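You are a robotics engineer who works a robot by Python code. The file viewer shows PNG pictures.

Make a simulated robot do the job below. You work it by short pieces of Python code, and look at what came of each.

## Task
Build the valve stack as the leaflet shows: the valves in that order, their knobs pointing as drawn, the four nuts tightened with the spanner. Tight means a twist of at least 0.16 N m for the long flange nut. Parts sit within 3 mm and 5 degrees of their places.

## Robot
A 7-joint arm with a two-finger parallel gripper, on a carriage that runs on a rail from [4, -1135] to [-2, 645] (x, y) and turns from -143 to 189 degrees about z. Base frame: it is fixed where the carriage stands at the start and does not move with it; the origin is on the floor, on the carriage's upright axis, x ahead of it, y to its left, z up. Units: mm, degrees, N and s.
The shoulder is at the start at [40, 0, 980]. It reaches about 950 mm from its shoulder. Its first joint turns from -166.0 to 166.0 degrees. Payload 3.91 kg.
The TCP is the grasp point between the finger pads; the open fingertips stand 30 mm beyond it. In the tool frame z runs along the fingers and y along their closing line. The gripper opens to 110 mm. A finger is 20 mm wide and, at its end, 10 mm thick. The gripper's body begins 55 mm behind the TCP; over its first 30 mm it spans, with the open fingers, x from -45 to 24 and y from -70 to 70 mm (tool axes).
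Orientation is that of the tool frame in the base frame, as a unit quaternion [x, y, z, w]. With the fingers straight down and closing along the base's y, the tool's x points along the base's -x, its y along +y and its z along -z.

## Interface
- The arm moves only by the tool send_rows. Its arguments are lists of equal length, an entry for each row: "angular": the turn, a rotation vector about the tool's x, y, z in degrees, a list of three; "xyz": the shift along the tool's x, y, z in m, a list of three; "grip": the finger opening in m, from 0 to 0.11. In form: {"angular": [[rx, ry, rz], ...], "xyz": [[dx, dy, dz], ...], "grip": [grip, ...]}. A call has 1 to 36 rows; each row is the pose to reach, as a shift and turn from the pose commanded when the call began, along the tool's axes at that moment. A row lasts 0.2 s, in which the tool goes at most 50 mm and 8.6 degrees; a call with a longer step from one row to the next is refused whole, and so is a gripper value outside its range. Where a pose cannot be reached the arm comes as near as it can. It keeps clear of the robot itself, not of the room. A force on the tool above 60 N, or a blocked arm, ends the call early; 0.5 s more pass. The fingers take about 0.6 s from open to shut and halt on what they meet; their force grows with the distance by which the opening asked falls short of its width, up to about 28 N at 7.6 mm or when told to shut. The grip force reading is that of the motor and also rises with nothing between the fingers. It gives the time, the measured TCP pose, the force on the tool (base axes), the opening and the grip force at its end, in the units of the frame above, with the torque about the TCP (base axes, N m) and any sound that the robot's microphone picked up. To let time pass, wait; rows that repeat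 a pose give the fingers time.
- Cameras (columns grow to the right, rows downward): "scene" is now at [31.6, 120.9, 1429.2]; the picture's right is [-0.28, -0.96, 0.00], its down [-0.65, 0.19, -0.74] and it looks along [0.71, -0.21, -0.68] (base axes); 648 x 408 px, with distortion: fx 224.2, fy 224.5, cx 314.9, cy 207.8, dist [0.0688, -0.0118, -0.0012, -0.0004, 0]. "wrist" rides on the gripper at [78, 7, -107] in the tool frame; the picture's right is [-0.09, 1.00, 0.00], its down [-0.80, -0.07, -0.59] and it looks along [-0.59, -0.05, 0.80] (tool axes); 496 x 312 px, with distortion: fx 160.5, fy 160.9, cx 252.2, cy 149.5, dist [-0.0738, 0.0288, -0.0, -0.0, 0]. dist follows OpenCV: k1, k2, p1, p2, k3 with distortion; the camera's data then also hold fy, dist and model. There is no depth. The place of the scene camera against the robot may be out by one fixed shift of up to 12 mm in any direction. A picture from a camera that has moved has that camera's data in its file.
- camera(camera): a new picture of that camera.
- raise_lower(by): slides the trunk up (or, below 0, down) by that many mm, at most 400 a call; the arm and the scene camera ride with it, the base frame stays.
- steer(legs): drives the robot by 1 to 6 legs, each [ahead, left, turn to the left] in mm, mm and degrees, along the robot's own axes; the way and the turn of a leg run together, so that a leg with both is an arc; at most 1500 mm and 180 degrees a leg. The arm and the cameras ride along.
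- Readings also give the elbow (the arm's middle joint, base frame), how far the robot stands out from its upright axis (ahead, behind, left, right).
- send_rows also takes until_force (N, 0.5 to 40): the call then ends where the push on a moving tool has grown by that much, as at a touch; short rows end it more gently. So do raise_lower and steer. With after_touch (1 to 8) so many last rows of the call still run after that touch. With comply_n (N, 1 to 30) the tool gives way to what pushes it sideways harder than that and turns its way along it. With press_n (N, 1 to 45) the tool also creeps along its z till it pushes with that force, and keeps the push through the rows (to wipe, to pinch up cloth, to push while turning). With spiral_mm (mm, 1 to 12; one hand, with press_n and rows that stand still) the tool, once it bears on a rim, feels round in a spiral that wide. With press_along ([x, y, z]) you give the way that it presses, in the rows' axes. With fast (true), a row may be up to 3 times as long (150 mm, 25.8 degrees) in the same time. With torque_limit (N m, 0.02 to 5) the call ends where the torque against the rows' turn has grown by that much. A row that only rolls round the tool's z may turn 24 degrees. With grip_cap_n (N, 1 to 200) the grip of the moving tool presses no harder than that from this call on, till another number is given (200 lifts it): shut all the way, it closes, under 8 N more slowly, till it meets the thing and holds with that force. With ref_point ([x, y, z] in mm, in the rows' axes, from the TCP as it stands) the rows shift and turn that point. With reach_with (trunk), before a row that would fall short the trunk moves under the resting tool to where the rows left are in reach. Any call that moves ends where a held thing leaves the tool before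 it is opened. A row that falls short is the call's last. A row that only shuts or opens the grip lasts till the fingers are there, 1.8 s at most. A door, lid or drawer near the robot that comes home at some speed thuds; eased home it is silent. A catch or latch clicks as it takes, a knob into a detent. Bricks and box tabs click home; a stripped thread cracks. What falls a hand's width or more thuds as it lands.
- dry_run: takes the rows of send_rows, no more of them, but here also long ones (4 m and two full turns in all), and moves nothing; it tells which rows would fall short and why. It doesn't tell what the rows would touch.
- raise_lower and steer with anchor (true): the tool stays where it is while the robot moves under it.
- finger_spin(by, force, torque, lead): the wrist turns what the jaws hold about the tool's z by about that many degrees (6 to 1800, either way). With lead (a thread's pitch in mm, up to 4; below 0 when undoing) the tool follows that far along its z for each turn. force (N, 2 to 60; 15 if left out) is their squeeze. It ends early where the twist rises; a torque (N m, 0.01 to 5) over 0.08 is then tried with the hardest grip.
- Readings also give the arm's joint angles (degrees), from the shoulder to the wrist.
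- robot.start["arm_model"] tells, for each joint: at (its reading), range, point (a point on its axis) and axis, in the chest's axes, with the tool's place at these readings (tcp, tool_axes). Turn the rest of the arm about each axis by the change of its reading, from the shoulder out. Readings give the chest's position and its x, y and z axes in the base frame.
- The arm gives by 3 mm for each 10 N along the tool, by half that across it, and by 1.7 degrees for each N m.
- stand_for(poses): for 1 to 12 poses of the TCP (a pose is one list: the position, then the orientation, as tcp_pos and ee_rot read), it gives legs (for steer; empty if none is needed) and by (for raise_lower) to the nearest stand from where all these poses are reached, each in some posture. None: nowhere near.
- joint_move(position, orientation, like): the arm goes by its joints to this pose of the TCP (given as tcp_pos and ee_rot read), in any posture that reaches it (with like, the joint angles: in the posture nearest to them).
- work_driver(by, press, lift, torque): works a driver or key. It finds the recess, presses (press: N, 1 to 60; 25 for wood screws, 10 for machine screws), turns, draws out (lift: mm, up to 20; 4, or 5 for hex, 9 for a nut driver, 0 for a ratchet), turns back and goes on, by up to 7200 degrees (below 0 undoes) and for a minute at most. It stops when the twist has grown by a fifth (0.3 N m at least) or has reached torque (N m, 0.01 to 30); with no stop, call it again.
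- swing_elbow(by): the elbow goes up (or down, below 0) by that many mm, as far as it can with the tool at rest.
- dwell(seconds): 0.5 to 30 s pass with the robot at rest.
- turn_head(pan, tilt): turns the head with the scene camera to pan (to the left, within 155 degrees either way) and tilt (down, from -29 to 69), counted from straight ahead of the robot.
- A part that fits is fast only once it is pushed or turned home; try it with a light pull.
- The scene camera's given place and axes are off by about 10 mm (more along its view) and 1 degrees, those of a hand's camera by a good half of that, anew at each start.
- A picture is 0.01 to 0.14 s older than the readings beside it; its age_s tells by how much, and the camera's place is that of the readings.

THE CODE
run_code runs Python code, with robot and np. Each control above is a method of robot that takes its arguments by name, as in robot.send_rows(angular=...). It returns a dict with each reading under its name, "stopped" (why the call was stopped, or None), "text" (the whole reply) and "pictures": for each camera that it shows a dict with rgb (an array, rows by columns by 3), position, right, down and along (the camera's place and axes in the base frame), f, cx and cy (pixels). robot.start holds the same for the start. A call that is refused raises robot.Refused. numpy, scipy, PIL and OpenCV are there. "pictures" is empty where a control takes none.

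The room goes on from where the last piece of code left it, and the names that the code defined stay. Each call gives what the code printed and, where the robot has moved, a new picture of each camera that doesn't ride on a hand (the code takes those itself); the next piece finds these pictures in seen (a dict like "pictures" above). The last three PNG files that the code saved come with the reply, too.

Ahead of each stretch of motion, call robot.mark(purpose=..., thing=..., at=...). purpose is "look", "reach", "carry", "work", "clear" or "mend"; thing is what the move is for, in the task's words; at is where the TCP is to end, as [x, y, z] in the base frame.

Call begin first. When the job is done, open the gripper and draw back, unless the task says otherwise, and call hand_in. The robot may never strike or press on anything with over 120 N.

Request:
begin()

```text
The code runs in /workdir/runs/start0.
t: 0.0
tcp_pos: [320.5, -356.0, 1176.6]
ee_rot: [-0.001, 1.0, 0.0, 0.0]
wrist_force: [0.7, 0.4, -0.4]
moment: [-0.03, 0.03, -0.01]
gripper_width: 109.9
grip_force: 0.1
joint angles: [26.6, 9.2, -29.5, 82.9, 4.6, 89.0, -55.9]
elbow: [114.8, -59.0, 1352.9]
trunk travel left (down, up): [-425.0, 165.0]
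robot x, y, heading: [-0.5, -0.9, 0.0]
stands out: [374.0, 209.0, 855.0, 1346.0]
chest position: [0.9, -0.0, 980.0]
chest axes: [[1.0, 0.0, 0.0], [0.0, 1.0, 0.0], [0.0, 0.0, 1.0]]
head pan, tilt: [-16.3, 42.5]
at 0 s; pictures: scene
```

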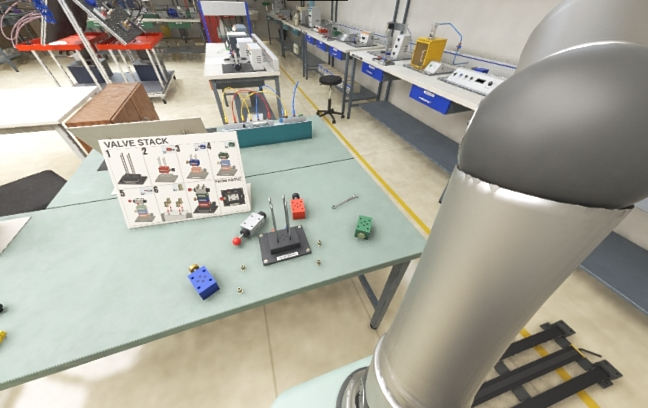

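```python
import pprint
s=robot.start
for k,v in s.items():
    if k not in('pictures',): print(k, v if k!='text' else '')
from PIL import Image
for k,p in s['pictures'].items():
    print(k,{a:b for a,b in p.items() if a!='rgb'})
im=Image.fromarray(s['pictures']['scene']['rgb'])
im.crop((80,120,400,320)).resize((1600,1000),Image.LANCZOS).save('a.png')
w=robot.camera(camera='wrist')
print({a:b for a,b in w['pictures']['wrist'].items() if a!='rgb'})
Image.fromarray(w['pictures']['wrist']['rgb']).resize((1488,936),Image.LANCZOS).save('b.png')
```

```text
stopped None
text 
t 0.0
tcp_pos [320.5, -356.0, 1176.6]
ee_rot [-0.001, 1.0, 0.0, 0.0]
wrist_force [0.7, 0.4, -0.4]
moment [-0.03, 0.03, -0.01]
gripper_width 109.9
grip_force 0.1
joint angles [26.6, 9.2, -29.5, 82.9, 4.6, 89.0, -55.9]
elbow [114.8, -59.0, 1352.9]
trunk travel left (down, up) [-425.0, 165.0]
robot x, y, heading [-0.5, -0.9, 0.0]
stands out [374.0, 209.0, 855.0, 1346.0]
chest position [0.9, -0.0, 980.0]
chest axes [[1.0, 0.0, 0.0], [0.0, 1.0, 0.0], [0.0, 0.0, 1.0]]
head pan, tilt [-16.3, 42.5]
arm_model {'at': [26.64, 9.25, -29.54, 82.92, 4.55, 89.01, -55.95], 'range': [[-164.0, 164.0], [-84.0, 118.0], [-147.0, 147.0], [2.0, 147.0], [-164.0, 164.0], [-115.0, 115.0], [-172.0, 172.0]], 'point': [[40.0, 0.0, -160.0], [40.0, 0.0, 0.0], [56.4, -8.2, 112.5], [115.2, -58.6, 369.8], [182.6, -152.9, 405.5], [319.7, -355.6, 401.3], [319.7, -355.6, 331.3]], 'axis': [[0.0, 0.0, -1.0], [0.4484, 0.8938, 0.0], [0.1436, -0.072, 0.987], [0.8251, 0.5594, -0.0792], [0.56, -0.8283, -0.0171], [0.8284, 0.5601, 0.0001], [0.0002, -0.0001, -1.0]], 'slides': [False, False, False, False, False, False, False], 'tcp': [319.7, -355.7, 196.3], 'tool_axes': [[-1.0, -0.0002, -0.0002], [-0.0002, 1.0, -0.0001], [0.0002, -0.0001, -1.0]]}
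scene {'position': array([  31.6,  120.9, 1429.2]), 'right': array([-0.2815, -0.9596,  0.    ]), 'down': array([-0.6488,  0.1903, -0.7368]), 'along': array([ 0.707 , -0.2074, -0.6761]), 'f': 224.2, 'cx': 314.9, 'cy': 207.8, 'fy': 224.5, 'dist': array([ 0.0688, -0.0118, -0.0012, -0.0004,  0.    ]), 'model': 'radial', 'age_s': 0.044}
wrist {'position': array([ 242.5, -348.6, 1283.3]), 'right': array([ 8.580e-02,  9.963e-01, -1.000e-04]), 'down': array([ 0.8012, -0.0691,  0.5945]), 'along': array([ 0.5923, -0.0511, -0.8042]), 'f': 160.5, 'cx': 252.2, 'cy': 149.5, 'fy': 160.9, 'dist': array([-0.0738,  0.0288, -0.    , -0.    ,  0.    ]), 'model': 'radial', 'age_s': 0.04}
{'position': array([ 242.5, -348.6, 1283.3]), 'right': array([ 8.580e-02,  9.963e-01, -1.000e-04]), 'down': array([ 0.8012, -0.0691,  0.5945]), 'along': array([ 0.5923, -0.0511, -0.8042]), 'f': 160.5, 'cx': 252.2, 'cy': 149.5, 'fy': 160.9, 'dist': array([-0.0738,  0.0288, -0.    , -0.    ,  0.    ]), 'model': 'radial', 'age_s': 0.04}
at 0 s; pictures: a.png, b.png
```

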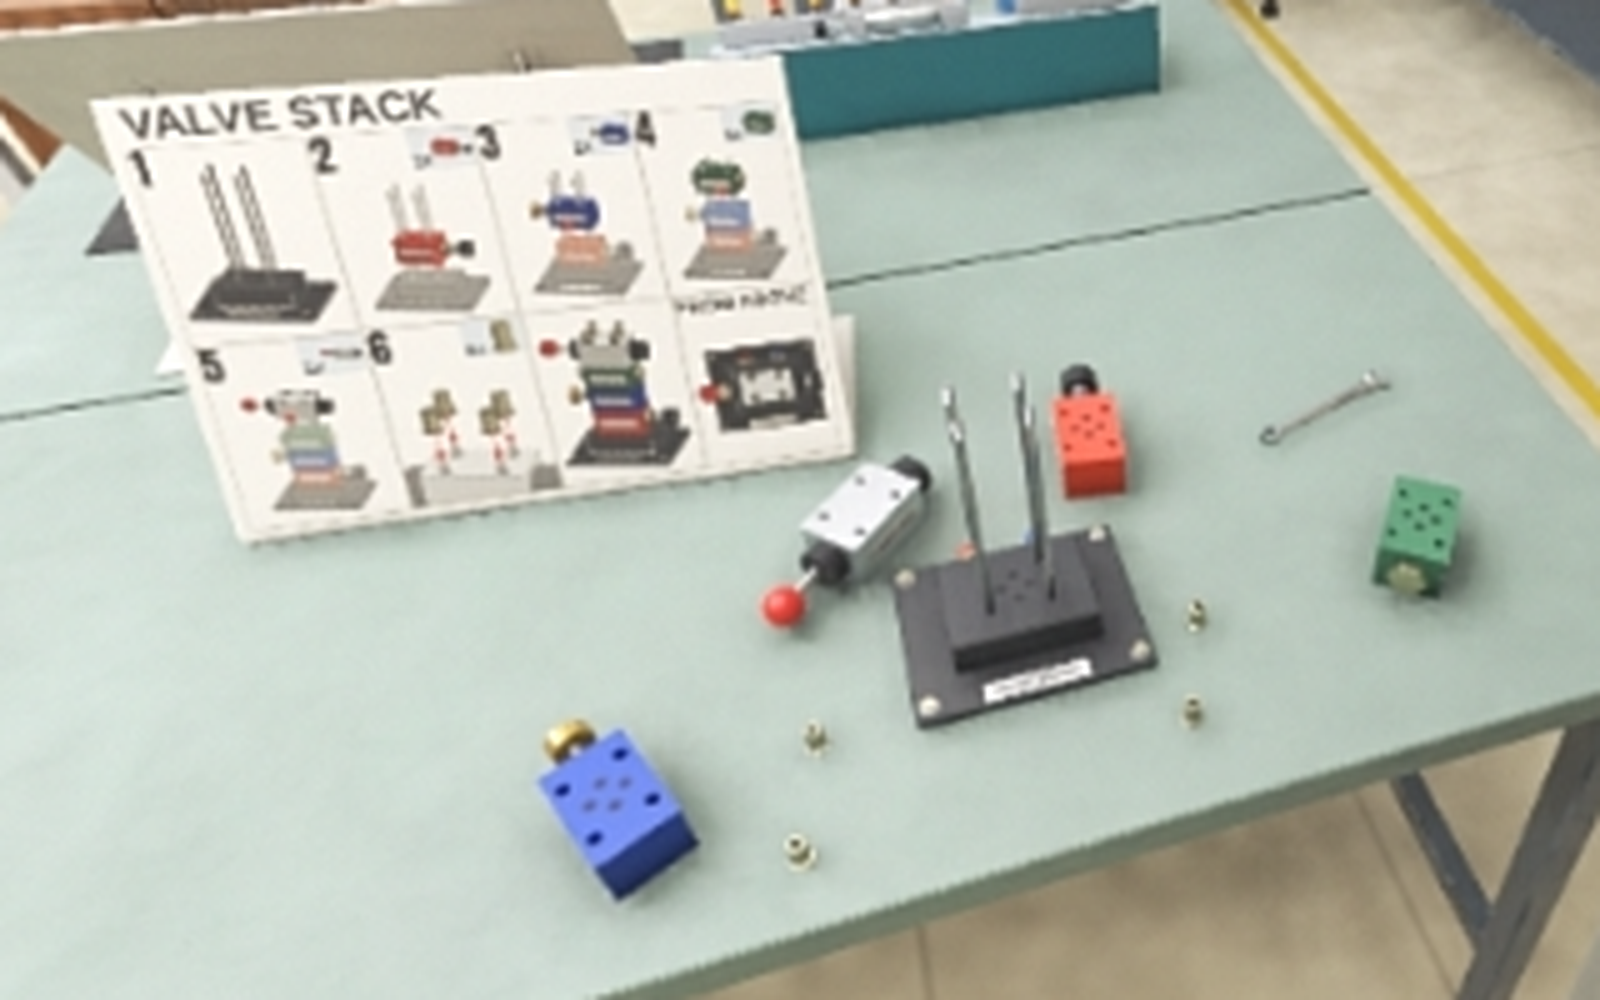

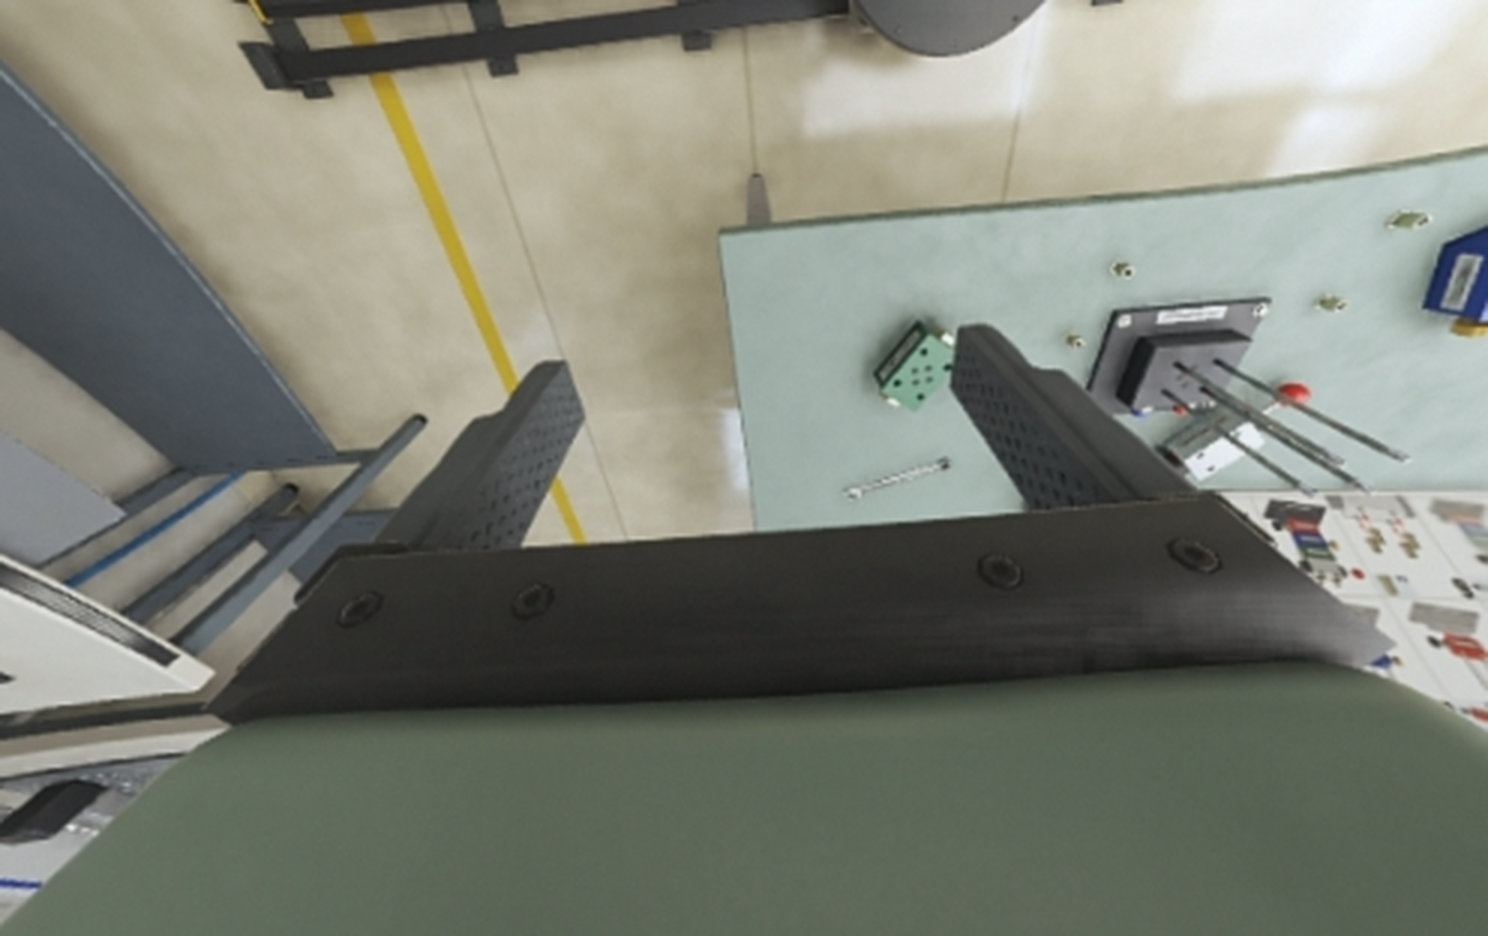

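```python
import cv2, time
from scipy.spatial.transform import Rotation as R
from scipy.optimize import least_squares
np.set_printoptions(precision=2,suppress=True,linewidth=150)
def K(p): return np.array([[p['f'],0,p['cx']],[0,p['fy'],p['cy']],[0,0,1.]])
def Rc(p): return np.array([p['right'],p['down'],p['along']]).T
def ray(p,u,v):
    x=cv2.undistortPointsIter(np.array([[[u,v]]],float),K(p),np.array(p['dist'],float),None,None,(cv2.TERM_CRITERIA_COUNT|cv2.TERM_CRITERIA_EPS,100,1e-9))[0,0]
    d=Rc(p)@np.array([x[0],x[1],1]); return np.array(p['position'],float),d/np.linalg.norm(d)
def onz(p,u,v,z):
    o,d=ray(p,u,v); return o+d*(z-o[2])/d[2]
def proj(p,X):
    X=np.atleast_2d(np.array(X,float)); c=(X-p['position'])@Rc(p)
    x=c[:,0]/c[:,2];y=c[:,1]/c[:,2];k1,k2,p1,p2,k3=p['dist'];r2=x*x+y*y
    s=1+k1*r2+k2*r2*r2+k3*r2**3
    return np.c_[p['f']*(x*s+2*p1*x*y+p2*(r2+2*x*x))+p['cx'],p['fy']*(y*s+p1*(r2+2*y*y)+2*p2*x*y)+p['cy']]
def tri(obs):
    A=np.zeros((3,3));b=np.zeros(3);L=[]
    for p,u,v in obs:
        o,d=ray(p,u,v);M=np.eye(3)-np.outer(d,d);A+=M;b+=M@o;L.append((o,M))
    X=np.linalg.solve(A,b);return X,[round(float(np.linalg.norm(M@(X-o))),2) for o,M in L]
def snap(cam,n=8):
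    ps=[robot.camera(camera=cam)['pictures'][cam] for i in range(n)]
    p=dict(ps[-1]);p['rgb']=np.mean([q['rgb'].astype(float) for q in ps],0).round().astype(np.uint8);return p
from PIL import ImageDraw
def zoom(p,box,s,fn,pts=None,grid=10,gam=1.0):
    x0,y0,x1,y1=box
    a=p['rgb']
    if gam!=1: a=((a/255.)**gam*255).astype(np.uint8)
    im=Image.fromarray(a).crop(box).resize(((x1-x0)*s,(y1-y0)*s),Image.BICUBIC)
    d=ImageDraw.Draw(im)
    if grid:
        for x in range((x0//grid+1)*grid,x1,grid):
            X=(x-x0+.5)*s;d.line([X,0,X,8],fill=(255,0,0));d.text((X+2,8),str(x),fill=(255,0,0))
        for y in range((y0//grid+1)*grid,y1,grid):
            Y=(y-y0+.5)*s;d.line([0,Y,8,Y],fill=(255,0,0));d.text((10,Y-4),str(y),fill=(255,0,0))
    if pts is not None:
        for u,v in pts:
            X=(u-x0+.5)*s;Y=(v-y0+.5)*s;d.line([X-4,Y,X+4,Y],fill=(255,0,255));d.line([X,Y-4,X,Y+4],fill=(255,0,255))
    if fn: im.save(fn)
    return im
S0=snap('scene',10);W0=snap('wrist',10)
zoom(S0,(95,128,255,232),10,'a.png')
zoom(S0,(180,185,385,305),8,'b.png')
zoom(W0,(270,60,496,190),7,'c.png')
print(robot.camera(camera='wrist')['text'])
```

```text
taken
at 0 s; pictures: a.png, b.png, c.png
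```

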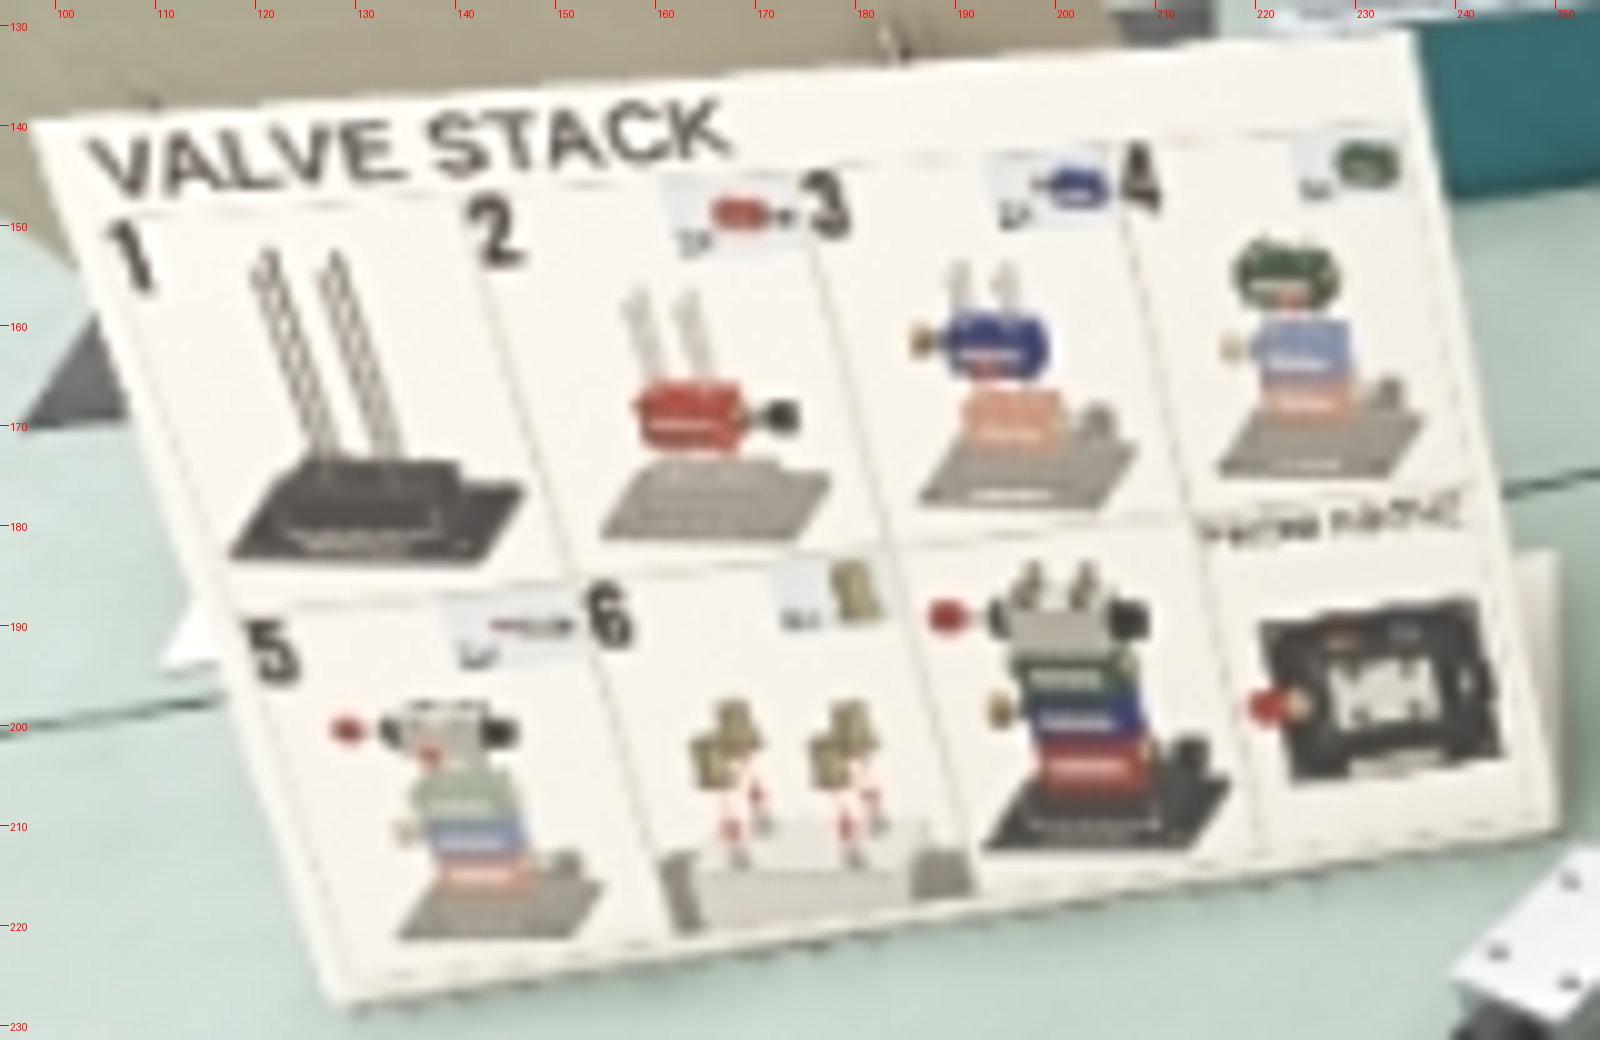

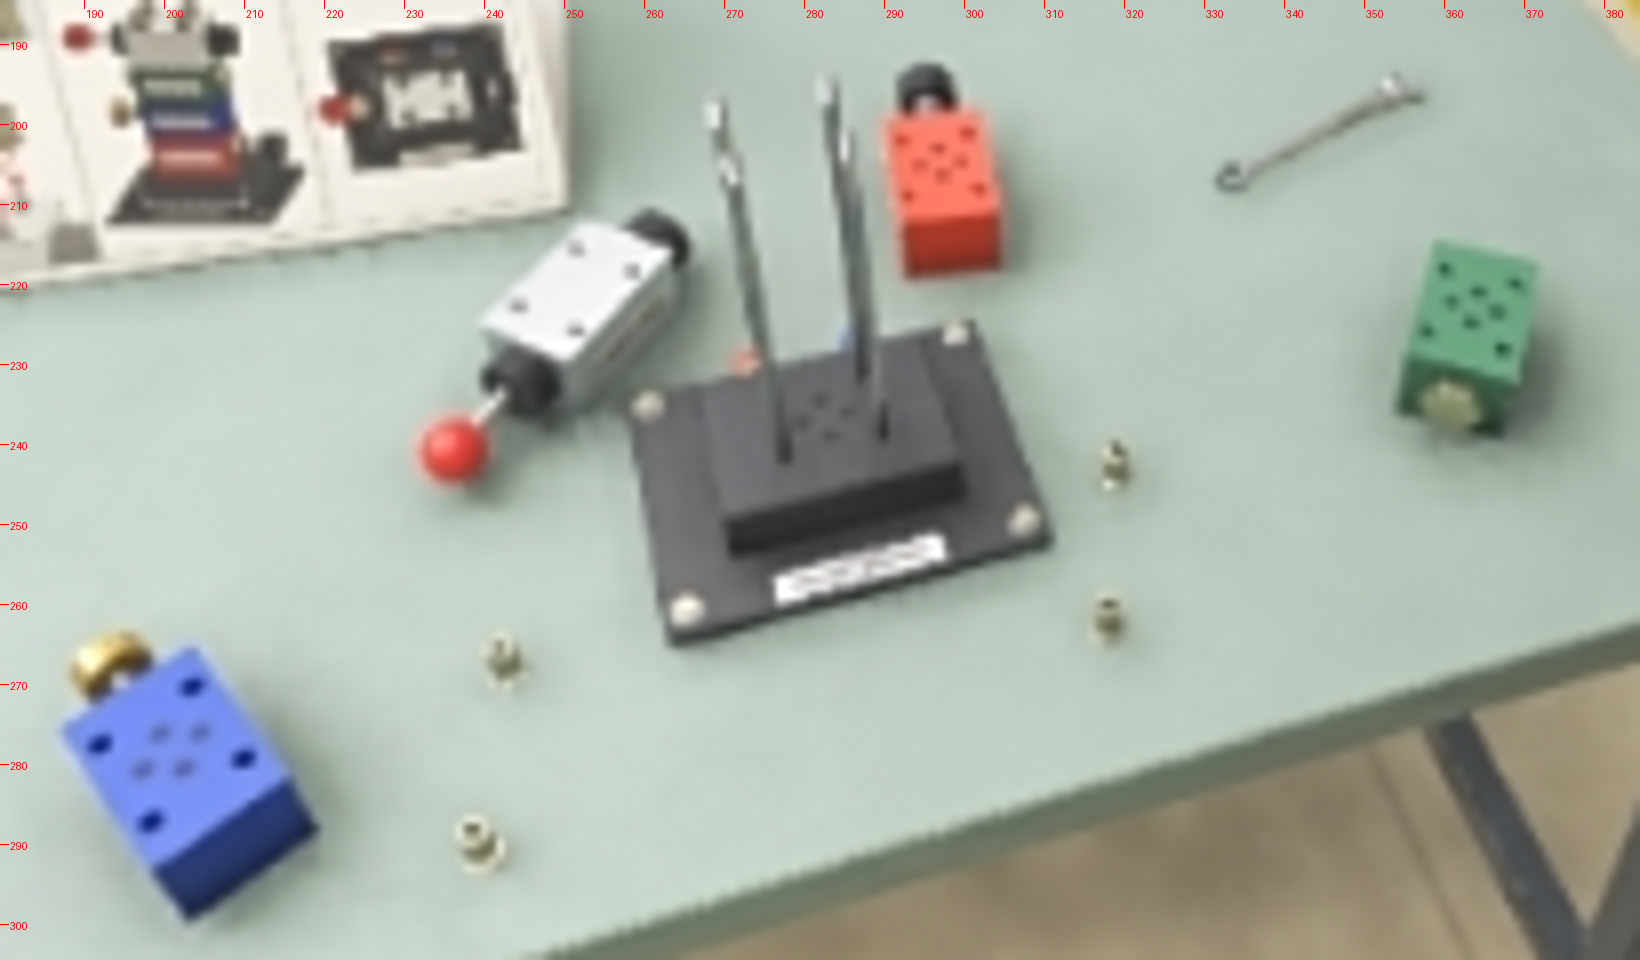

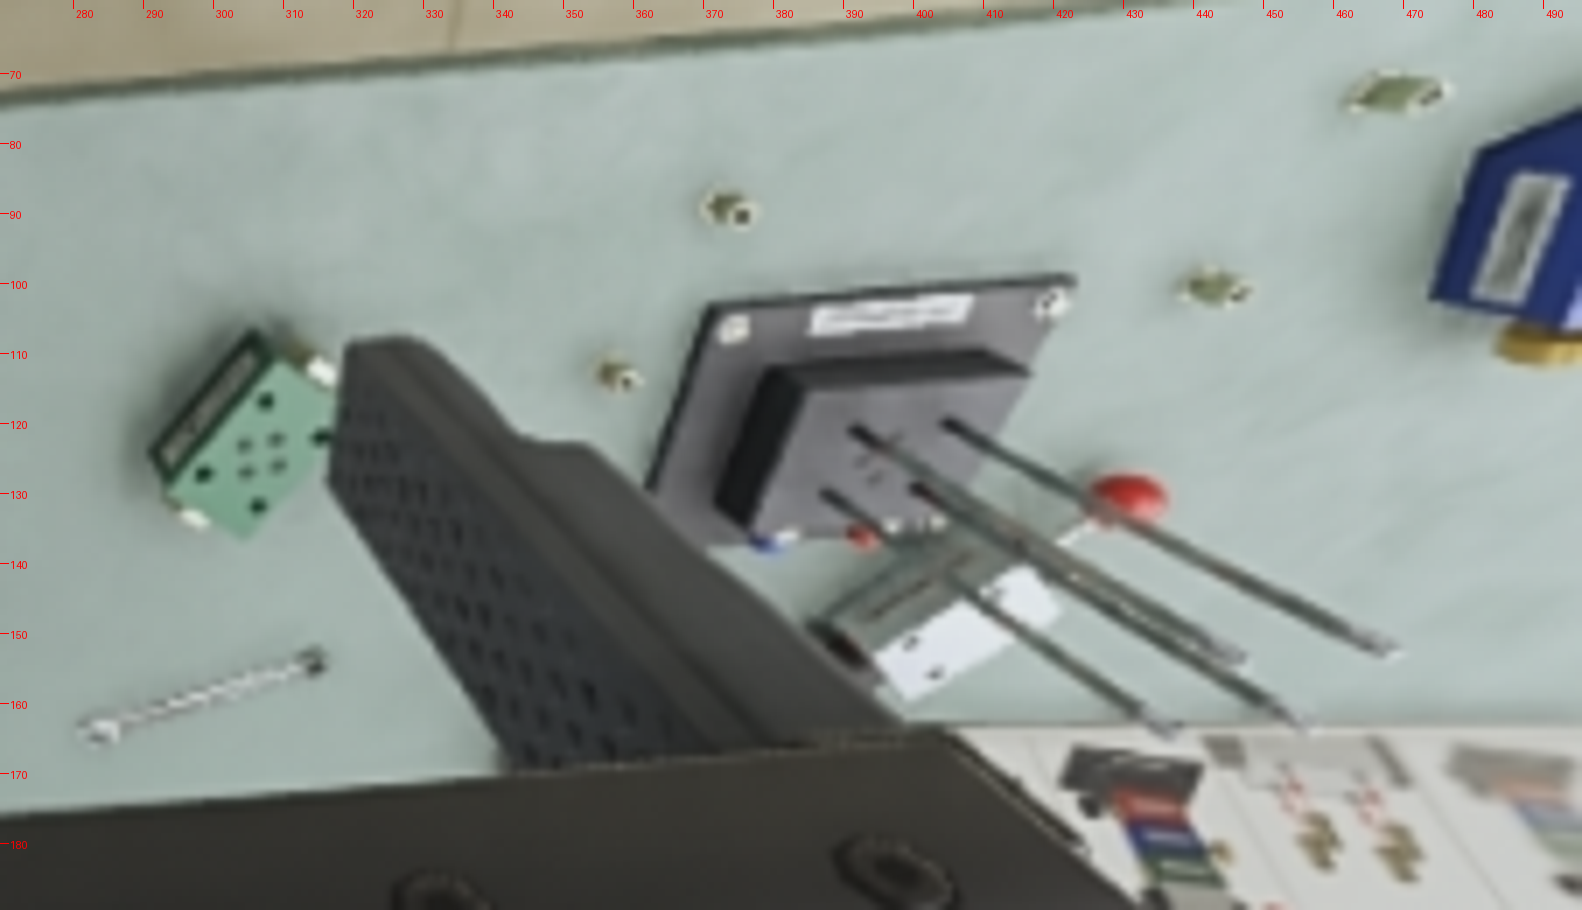

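```python
pairs={'scrFL':((265.3,260.5),(419.6,102.7)),'scrFR':((307.5,249.5),(374.3,106.3)),
'tipFL':((270.6,204.5),(469,152.5)),'tipFR':((285,201),(447,153.5)),'tipBL':((268.7,197),(456,163)),'tipBR':((282.7,194),(437,164)),
'footFL':((277.5,242),(404.6,119.8)),'footFR':((289.8,239),(391.4,120.8)),
'gBL':((360,218),(306.3,131.8)),'gBR':((369,219.8),(298.7,127.2)),'gFL':((357.8,225.8),(315.3,122)),'gFR':((367.3,228),(307.4,116.8)),
'ball':((236.2,240.8),(430.8,130.5)),'ring':((333.5,206.5),(314.3,154)),'jaw':((355,195.5),(283,163.6)),
'n1':((238.5,288.3),(473.8,73)),'n2':((242.3,265.3),(446.3,101.2)),'n3':((318,260),(375.5,90.2)),'n4':((319,240.3),(359,113.5)),
'plFL':((263,264.3),(423,99.5)),'plFR':((311,251.5),(371.3,103.6)),'blkFL':((270.3,248.5),(416.5,112.8)),'blkFR':((299.5,241.5),(384.5,114.8)),
'wh1':((251.3,225.7),(411.8,144.3)),'wh2':((258.5,218.3),(399.5,151)),'wh3':((251.5,215.3),(403,155.7))}
for k,(a,b) in pairs.items(): print(k,*tri([(S0,*a),(W0,*b)]))
```

```text
scrFL [458.32 152.37 825.86] [10.43, 10.43]
scrFR [460.1   15.01 826.23] [11.35, 11.35]
tipFL [ 494.63  107.38 1019.94] [7.74, 7.74]
tipFR [ 495.8    67.46 1019.99] [9.16, 9.16]
tipBL [ 528.33  107.96 1018.16] [8.67, 8.67]
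tipBR [ 528.6    68.05 1018.86] [9.38, 9.38]
footFL [497.83 105.36 853.44] [9.79, 9.79]
footFR [498.36  64.96 853.5 ] [10.07, 10.07]
gBL [ 521.01 -196.68  851.6 ] [12.6, 12.6]
gBR [ 501.78 -222.59  853.6 ] [13.03, 13.03]
gFL [ 487.6  -173.13  852.83] [12.48, 12.48]
gFR [ 468.03 -199.6   854.15] [12.73, 12.73]
ball [557.72 234.97 834.15] [9.99, 9.99]
ring [ 645.36 -142.    812.77] [12.04, 12.04]
jaw [ 693.76 -258.81  803.24] [13.26, 13.26]
n1 [385.64 233.68 831.75] [9.59, 9.59]
n2 [457.53 220.48 831.98] [9.8, 9.8]
n3 [407.39  -5.07 833.78] [11.11, 11.11]
n4 [478.9  -30.62 833.36] [12.68, 12.68]
plFL [450.18 161.16 821.64] [9.93, 9.93]
plFR [452.24   5.31 822.21] [11.26, 11.26]
blkFL [477.59 130.73 853.63] [10.57, 10.57]
blkFR [478.22  36.5  852.62] [11.6, 11.6]
wh1 [598.12 180.74 849.99] [9.22, 9.22]
wh2 [627.34 153.3  848.66] [10.31, 10.31]
wh3 [649.96 176.01 849.28] [9.82, 9.82]
at 0 s; pictures: none, as the robot has not moved
```

```python
def pose(r): return np.array(r['tcp_pos'],float),R.from_quat(r['ee_rot'])
def corr(p,c):
    # c: shift in camera axes (mm), rotvec in camera axes (deg)
    q=dict(p);M=Rc(p);u,_,vt=np.linalg.svd(M);M=u@vt
    q['position']=np.array(p['position'])+M@c[:3];M2=M@R.from_rotvec(np.radians(c[3:6])).as_matrix()
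    q['right'],q['down'],q['along']=M2.T;return q
names=list(pairs)
X0=np.array([tri([(S0,*pairs[k][0]),(W0,*pairs[k][1])])[0] for k in names])
def res(x):
    cs,cw=x[:6],x[6:12];X=x[12:].reshape(-1,3);D=dict(zip(names,X))
    r=[((proj(corr(S0,cs),X)-[pairs[k][0] for k in names])/0.5).ravel(),((proj(corr(W0,cw),X)-[pairs[k][1] for k in names])/0.5).ravel(),cs/[9,9,12,.8,.8,.8],cw/[4,4,5,.45,.45,.45]]
    for g in (['n1','n2','n3','n4'],['scrFL','scrFR'],['tipFL','tipFR','tipBL','tipBR'],['gBL','gBR','gFL','gFR'],['wh1','wh2','wh3'],['footFL','footFR','blkFL','blkFR']):
        z=np.array([D[k][2] for k in g]);r.append((z-z.mean())/.7)
    r.append((D['tipFL']-D['footFL'])[:2]/.7);r.append((D['tipFR']-D['footFR'])[:2]/.7)
    return np.concatenate(r)
o=least_squares(res,np.r_[np.zeros(12),X0.ravel()],loss='soft_l1')
cs,cw=o.x[:6],o.x[6:12];print(cs,cw,o.cost)
for k,X in zip(names,o.x[12:].reshape(-1,3)):print(k,X)
S=corr(S0,cs);zt=o.x[12:].reshape(-1,3)[names.index('gBL')][2]
for nm,pts in {'red':[(292,201.8),(300.5,201),(301.8,208),(292.7,208.8),(290,198.8),(302.3,198),(304.5,210.7),(292,212)],'blue':[(191.8,277.3),(203.4,270.2),(209.8,279.2),(198.2,287.1),(187,275.5),(203.5,265),(215.3,281.5),(198.5,292.7)],'white':[(251.5,215.3),(258.5,218.3),(251.3,225.7),(244.2,222.5),(252,211.8),(263.5,216),(250,229.5),(239.5,224.5)]}.items():
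    print(nm,np.array([onz(S,*p,zt) for p in pts]))
print(onz(S,129,228,zt-40),onz(S,250,210,zt-40))
zoom(W0,(120,90,400,240),6,'c.png',gam=.6)
```

```text
[ 5.75  4.22 -8.05 -1.03  0.56  0.61] [0.74 1.05 1.1  0.29 0.33 0.14] 5.799864739177153
scrFL [447.03 149.13 826.52]
scrFR [447.65  12.12 826.52]
tipFL [ 484.8   101.46 1019.7 ]
tipFR [ 485.23   61.22 1019.57]
tipBL [ 516.63  100.25 1019.08]
tipBR [ 516.56   60.76 1019.28]
footFL [485.01 101.33 854.28]
footFR [485.37  61.11 854.27]
gBL [ 504.41 -198.97  853.77]
gBR [ 486.38 -224.48  853.85]
gFL [ 472.67 -175.48  853.78]
gFR [ 453.81 -201.53  853.83]
ball [545.17 229.25 836.11]
ring [ 624.6  -145.54  817.08]
jaw [ 667.88 -259.84  809.94]
n1 [375.78 231.41 832.71]
n2 [446.84 217.11 832.84]
n3 [395.88  -6.96 832.85]
n4 [466.05 -33.44 832.87]
plFL [439.02 158.1  822.33]
plFR [439.86   2.67 822.3 ]
blkFL [466.1  126.87 854.24]
blkFR [465.37  32.46 854.12]
wh1 [584.19 174.41 851.91]
wh2 [611.64 146.02 851.81]
wh3 [634.3  168.56 851.89]
red [[660.03  13.32 853.77]
 [654.83 -19.02 853.77]
 [615.48 -13.83 853.77]
 [621.33  19.57 853.77]
 [679.36  16.84 853.77]
 [669.78 -30.17 853.77]
 [598.58 -19.67 853.77]
 [605.57  25.85 853.77]]
blue [[436.1  347.4  853.77]
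 [449.67 318.76 853.77]
 [414.73 300.77 853.77]
 [400.09 328.87 853.77]
 [446.08 360.27 853.77]
 [467.55 319.41 853.77]
 [402.9  286.46 853.77]
 [383.3  326.99 853.77]]
white [[632.14 168.28 853.77]
 [609.68 146.27 853.77]
 [581.56 173.91 853.77]
 [604.   195.75 853.77]
 [649.78 164.75 853.77]
 [615.89 127.89 853.77]
 [565.43 179.74 853.77]
 [599.22 211.72 853.77]]
[737.03 583.3  813.77] [705.81 174.41 813.77]
at 0 s; pictures: c.png
```

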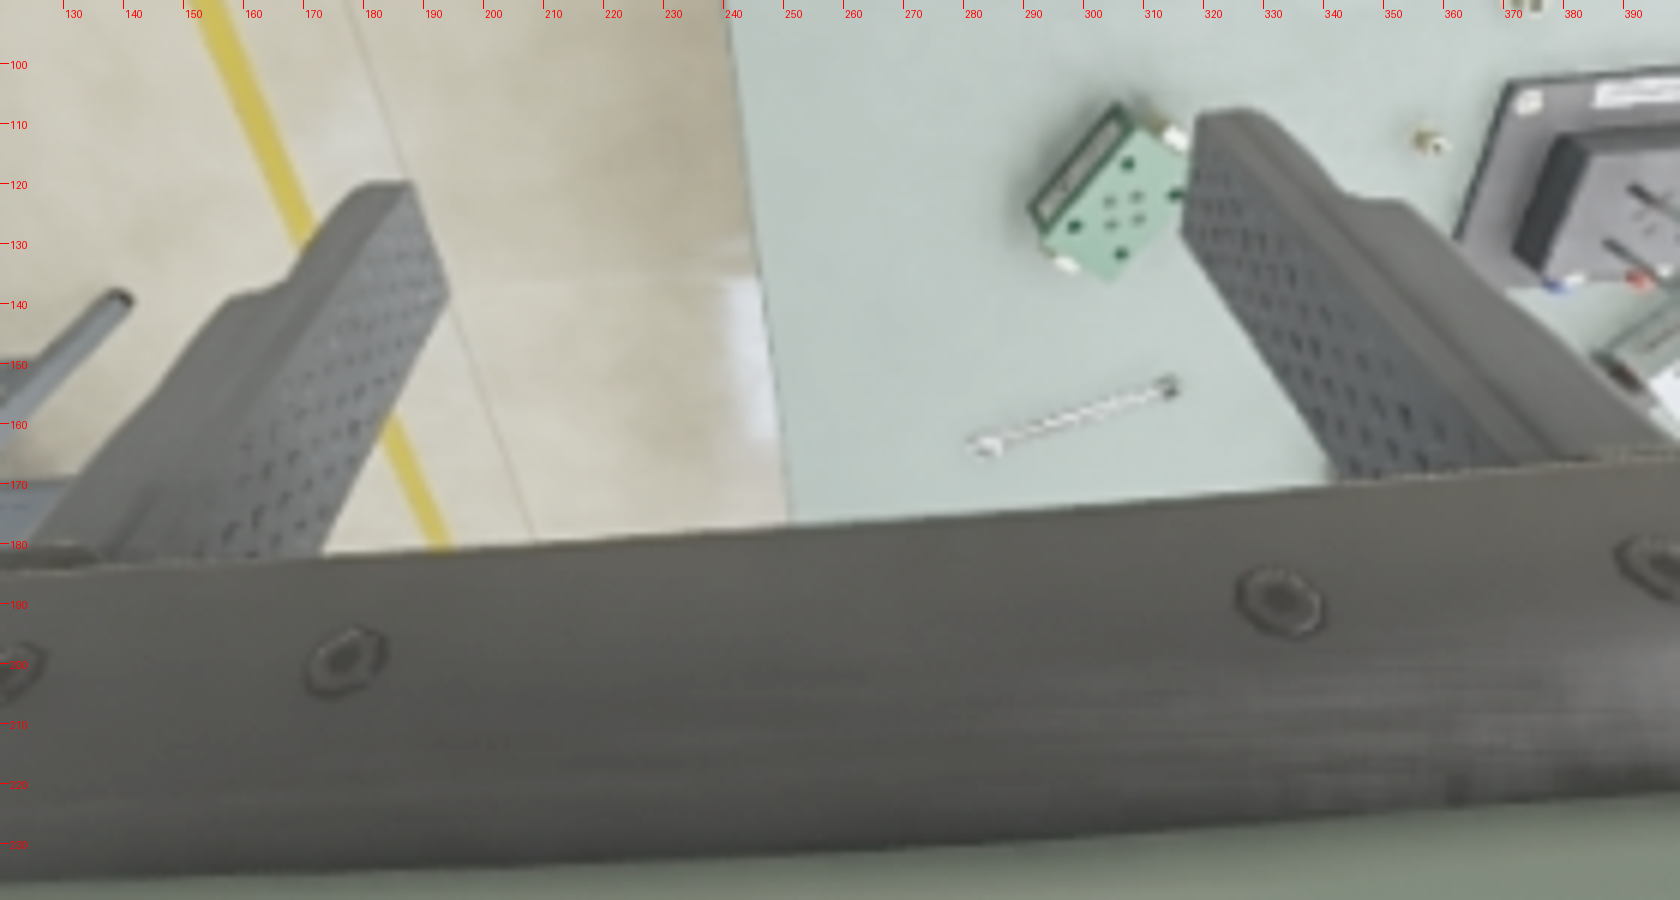

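```python
from scipy.spatial.transform import Slerp
from scipy.interpolate import PchipInterpolator
RD=R.from_quat([0,1,0,0])
def ori(yaw=0,tilt=0):
    # yaw about base z from the default (camera on the robot's side); tilt>0: camera side goes up, fingers point toward the camera side
    return R.from_euler('z',yaw,degrees=True)*RD*R.from_euler('y',tilt,degrees=True)
print(ori(0,45).as_matrix())
ST={'r':robot.start,'g':0.11}
ST['p'],ST['R']=pose(robot.start)   # commanded pose as I track it
def show(r):
    print({k:r[k] for k in ('t','stopped','tcp_pos','ee_rot','wrist_force','moment','gripper_width','grip_force','joint angles') if k in r})
    ex=[l for l in r['text'].split('\n') if not any(l.startswith(k) for k in ('t:','tcp_pos','ee_rot','wrist_force','moment','gripper_width','grip_force','joint angles','elbow','trunk travel','robot x','stands out','chest','head pan'))]
    if ex: print('  ',ex)
def plan(wps,v=38,w=7,ramp=3,smooth=True):
    # wps: list of (pos,Rot,grip[m] or None); returns absolute rows
    P=[ST['p']];Q=[ST['R']];G=[ST['g']]
    for p,q,g in wps:
        P.append(np.array(p,float));Q.append(q if q is not None else Q[-1]);G.append(G[-1] if g is None else g)
    P=np.array(P);L=[0]
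    for i in range(1,len(P)):
        L.append(L[-1]+max(np.linalg.norm(P[i]-P[i-1])/v,np.degrees((Q[i-1].inv()*Q[i]).magnitude())/w,1e-3))
    L=np.array(L);sl=Slerp(L,R.concatenate(Q))
    fp=PchipInterpolator(L,P) if smooth and len(P)>2 else (lambda s:np.array([np.interp(s,L,P[:,k]) for k in range(3)]).T)
    n=max(2,int(np.ceil(L[-1])))
    while True:
        sp=np.array([min(1,(i+.7)/ramp,(n-i-.3)/ramp) for i in range(n)])
        s=np.clip(np.cumsum(sp)/sp.sum()*L[-1],0,L[-1])
        pp=fp(s);qq=sl(s)
        dp=np.linalg.norm(np.diff(np.vstack([P[0],pp]),axis=0),axis=1).max()
        if sp.sum()>=L[-1] and dp<49: break
        n+=1
    return [(pp[i],qq[i],float(np.interp(s[i],L,G))) for i in range(n)]
def rel(rows):
    p0,R0=ST['p'],ST['R']
    return dict(angular=[np.degrees((R0.inv()*q).as_rotvec()).tolist() for p,q,g in rows],xyz=[(R0.inv().apply(p-p0)/1000).tolist() for p,q,g in rows],grip=[float(g) for p,q,g in rows])
def send(rows,quiet=False,**kw):
    while rows:
        part,rows=rows[:36],rows[36:]
        r=robot.send_rows(**rel(part),**kw);ST['r']=r;ST['g']=part[-1][2]
        if r['stopped'] or any(k in kw for k in('press_n','comply_n')):
            ST['p'],ST['R']=pose(r)
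            if r['stopped']: break
        else: ST['p'],ST['R']=part[-1][0],part[-1][1]
    if not quiet:
        show(r);p,q=pose(r);print('   meas-cmd',p-ST['p'],np.degrees((q*ST['R'].inv()).as_rotvec()))
    return r
def go(wps,v=38,w=7,ramp=3,smooth=True,**kw): return send(plan(wps,v,w,ramp,smooth),**kw)
def dry(wps):
    r=robot.dry_run(**rel([(np.array(p,float),q,ST['g']) for p,q,g in wps]));print(r['text'])
V={}
def look(name,n=6):
    p=snap('wrist',n);p['tcp'],p['R']=pose(ST['r']);p['open']=ST['r']['gripper_width'];V[name]=p;return p
W0['tcp'],W0['R']=pose(robot.start);W0['open']=109.9;V['w0']=W0
dry([((480,-40,1120),ori(-4),None),((638,0,950),ori(-7.6),None),((638,0,855),ori(-7.6),None),((638,0,855),ori(-90),None),((638,-22,846),ori(-90,55),None),((638,-22,1070),ori(-90,55),None),((501,59,1070),ori(-90,55),None),((501,59,886),ori(-90,55),None)])
robot.mark(purpose='reach',thing='red valve',at=[638,0,855])
go([((490,-30,1120),ori(-4),0.10)])
p=look('w1');zoom(p,(0,0,496,200),3,'a.png',grid=20)
S1=snap('scene',4);zoom(S1,(200,0,520,300),4,'b.png',grid=20)
```

```text
[[-0.71  0.   -0.71]
 [ 0.    1.    0.  ]
 [ 0.71  0.   -0.71]]
every row is in reach
{'t': 3.0, 'stopped': None, 'tcp_pos': [490.3, -27.0, 1119.8], 'ee_rot': [0.037, 0.999, 0.001, -0.002], 'wrist_force': [0.1, 0.0, -0.2], 'moment': [-0.02, 0.0, 0.02], 'gripper_width': 100.8, 'grip_force': 0.1, 'joint angles': [-2.5, 8.0, -6.9, 92.1, 1.1, 80.2, -0.3]}
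   ["joints allow a turn about the tool's z of: [170.0, -170.0]"]
   meas-cmd [ 0.3  3.  -0.2] [ 0.12  0.23 -0.24]
at 3 s; pictures: scene, a.png, b.png
```

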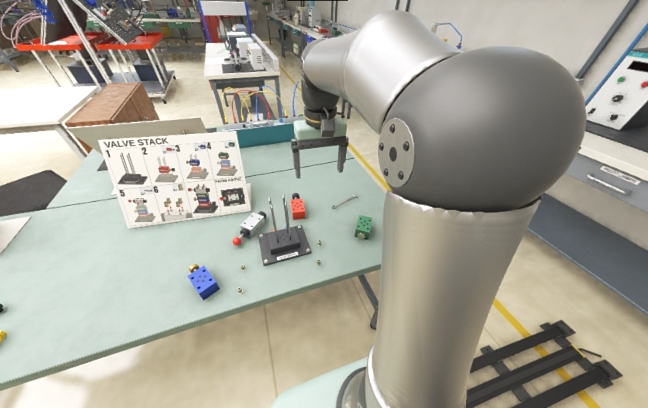

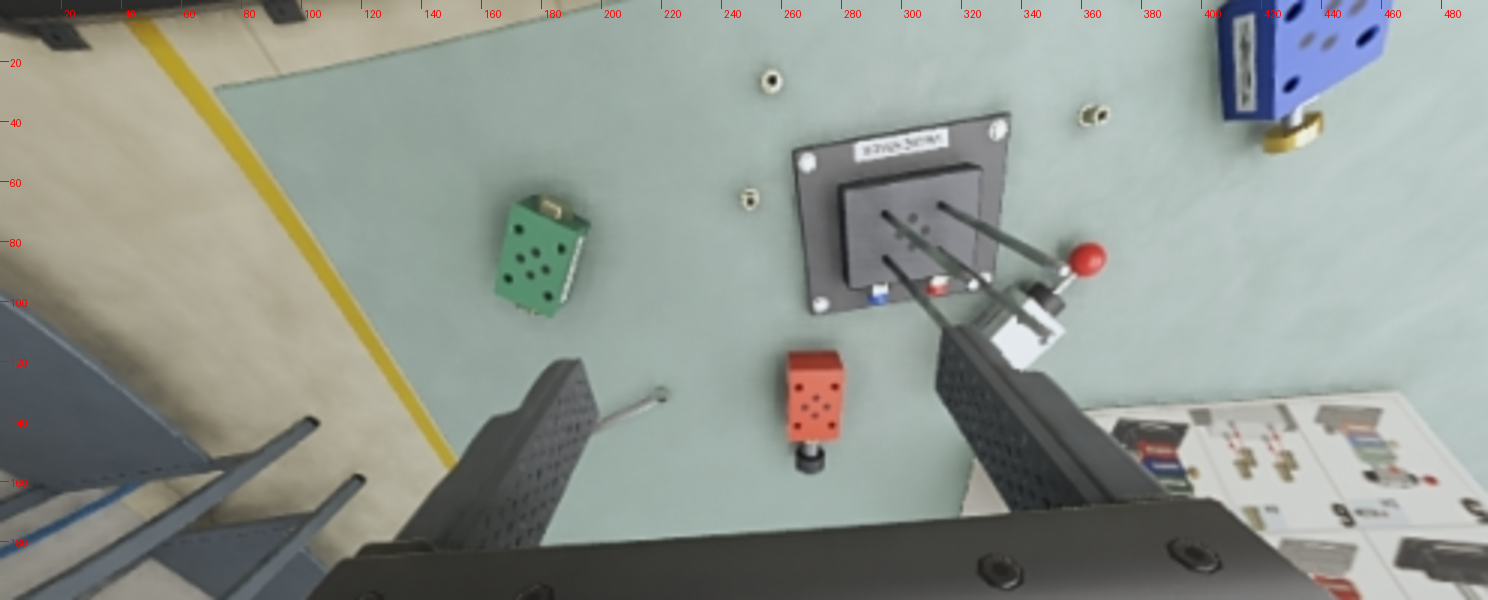

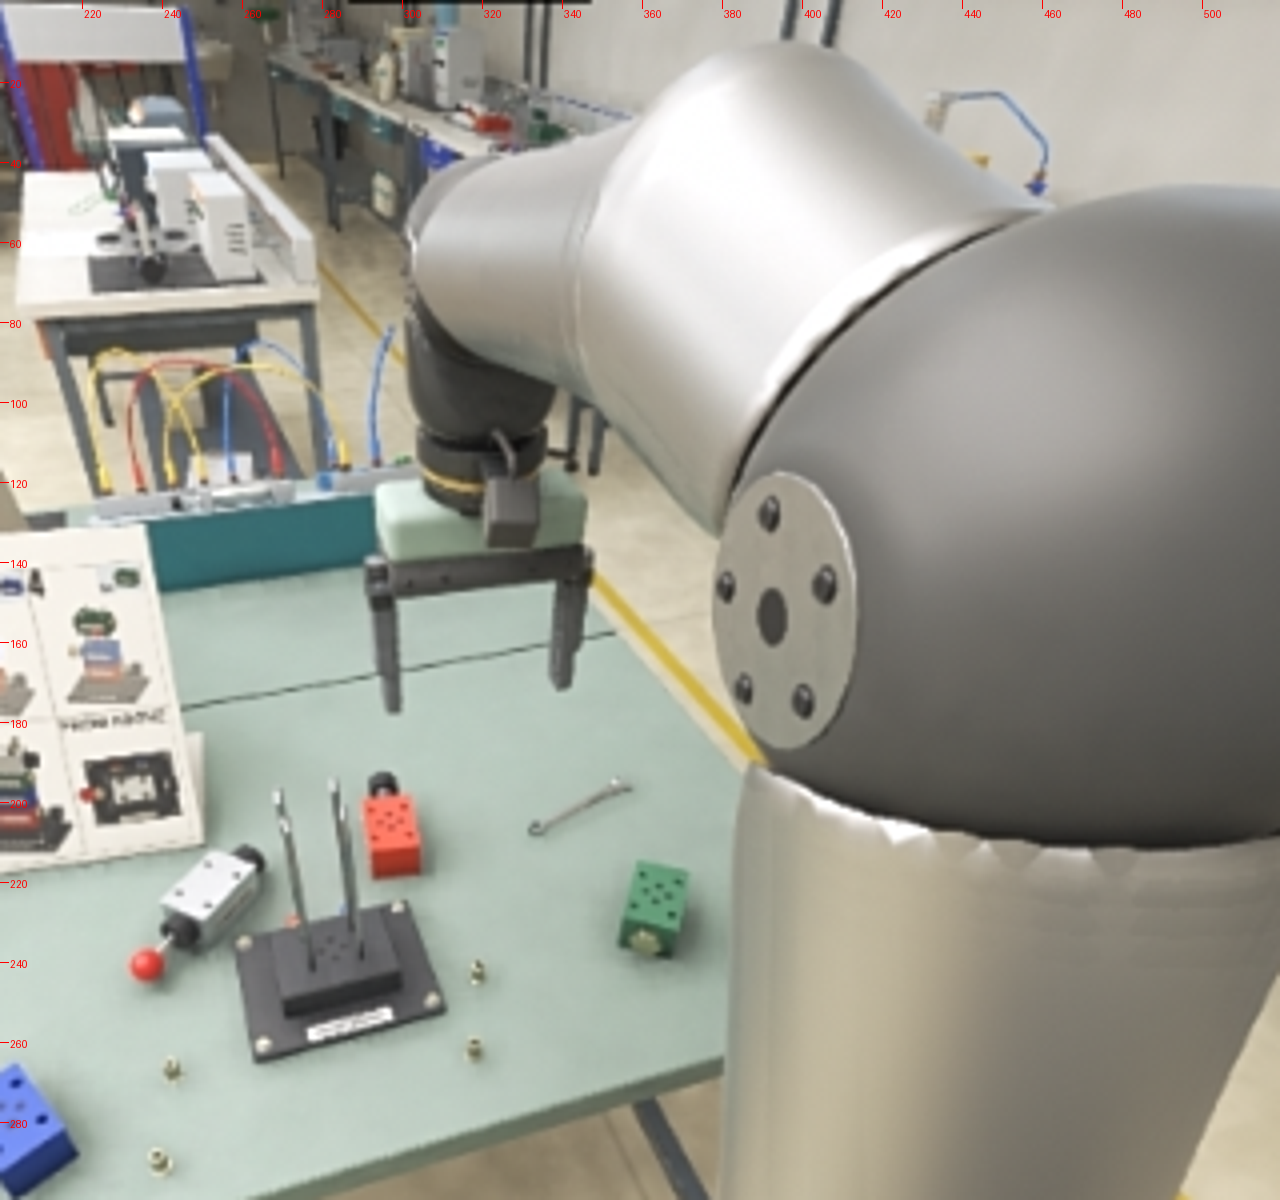

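```python
p=V['w1']
zoom(p,(240,15,380,165),8,'a.png')
zoom(p,(150,50,240,150),8,'b.png')
zoom(p,(320,120,496,200),9,'c.png')
def blob(p,u,v,r=3,dark=True,it=4,ch=None):
    a=p['rgb'].astype(float);g=a.mean(2) if ch is None else a[...,ch]
    if not dark:g=-g
    for i in range(it):
        x0,y0=int(round(u)),int(round(v));n=int(np.ceil(r))+2
        ys,xs=np.mgrid[max(0,y0-n):min(g.shape[0],y0+n+1),max(0,x0-n):min(g.shape[1],x0+n+1)];d=np.hypot(xs-u,ys-v);w=g[ys,xs]
        bg=np.median(w[(d>r)&(d<r+1.5)]);lo=w[d<=r].min()
        ww=np.clip((bg-w)/(bg-lo+1e-6)-.2,0,.6)*(d<=r+.5)
        u,v=(ww*xs).sum()/ww.sum(),(ww*ys).sum()/ww.sum()
    return round(float(u),2),round(float(v),2)
for nm,q in V.items():
    print(nm,q['R'].inv().apply(q['position']-q['tcp']),q['R'].inv().apply(q['along'])*100,q['R'].inv().apply(q['right'])*100)
```

```text
w0 [  77.99    7.56 -106.7 ] [-59.22  -5.23  80.42] [-8.78 99.61  0.01]
w1 [  78.51    6.44 -107.37] [-59.18  -5.11  80.44] [-8.7  99.63 -0.07]
at 3 s; pictures: a.png, b.png, c.png
```

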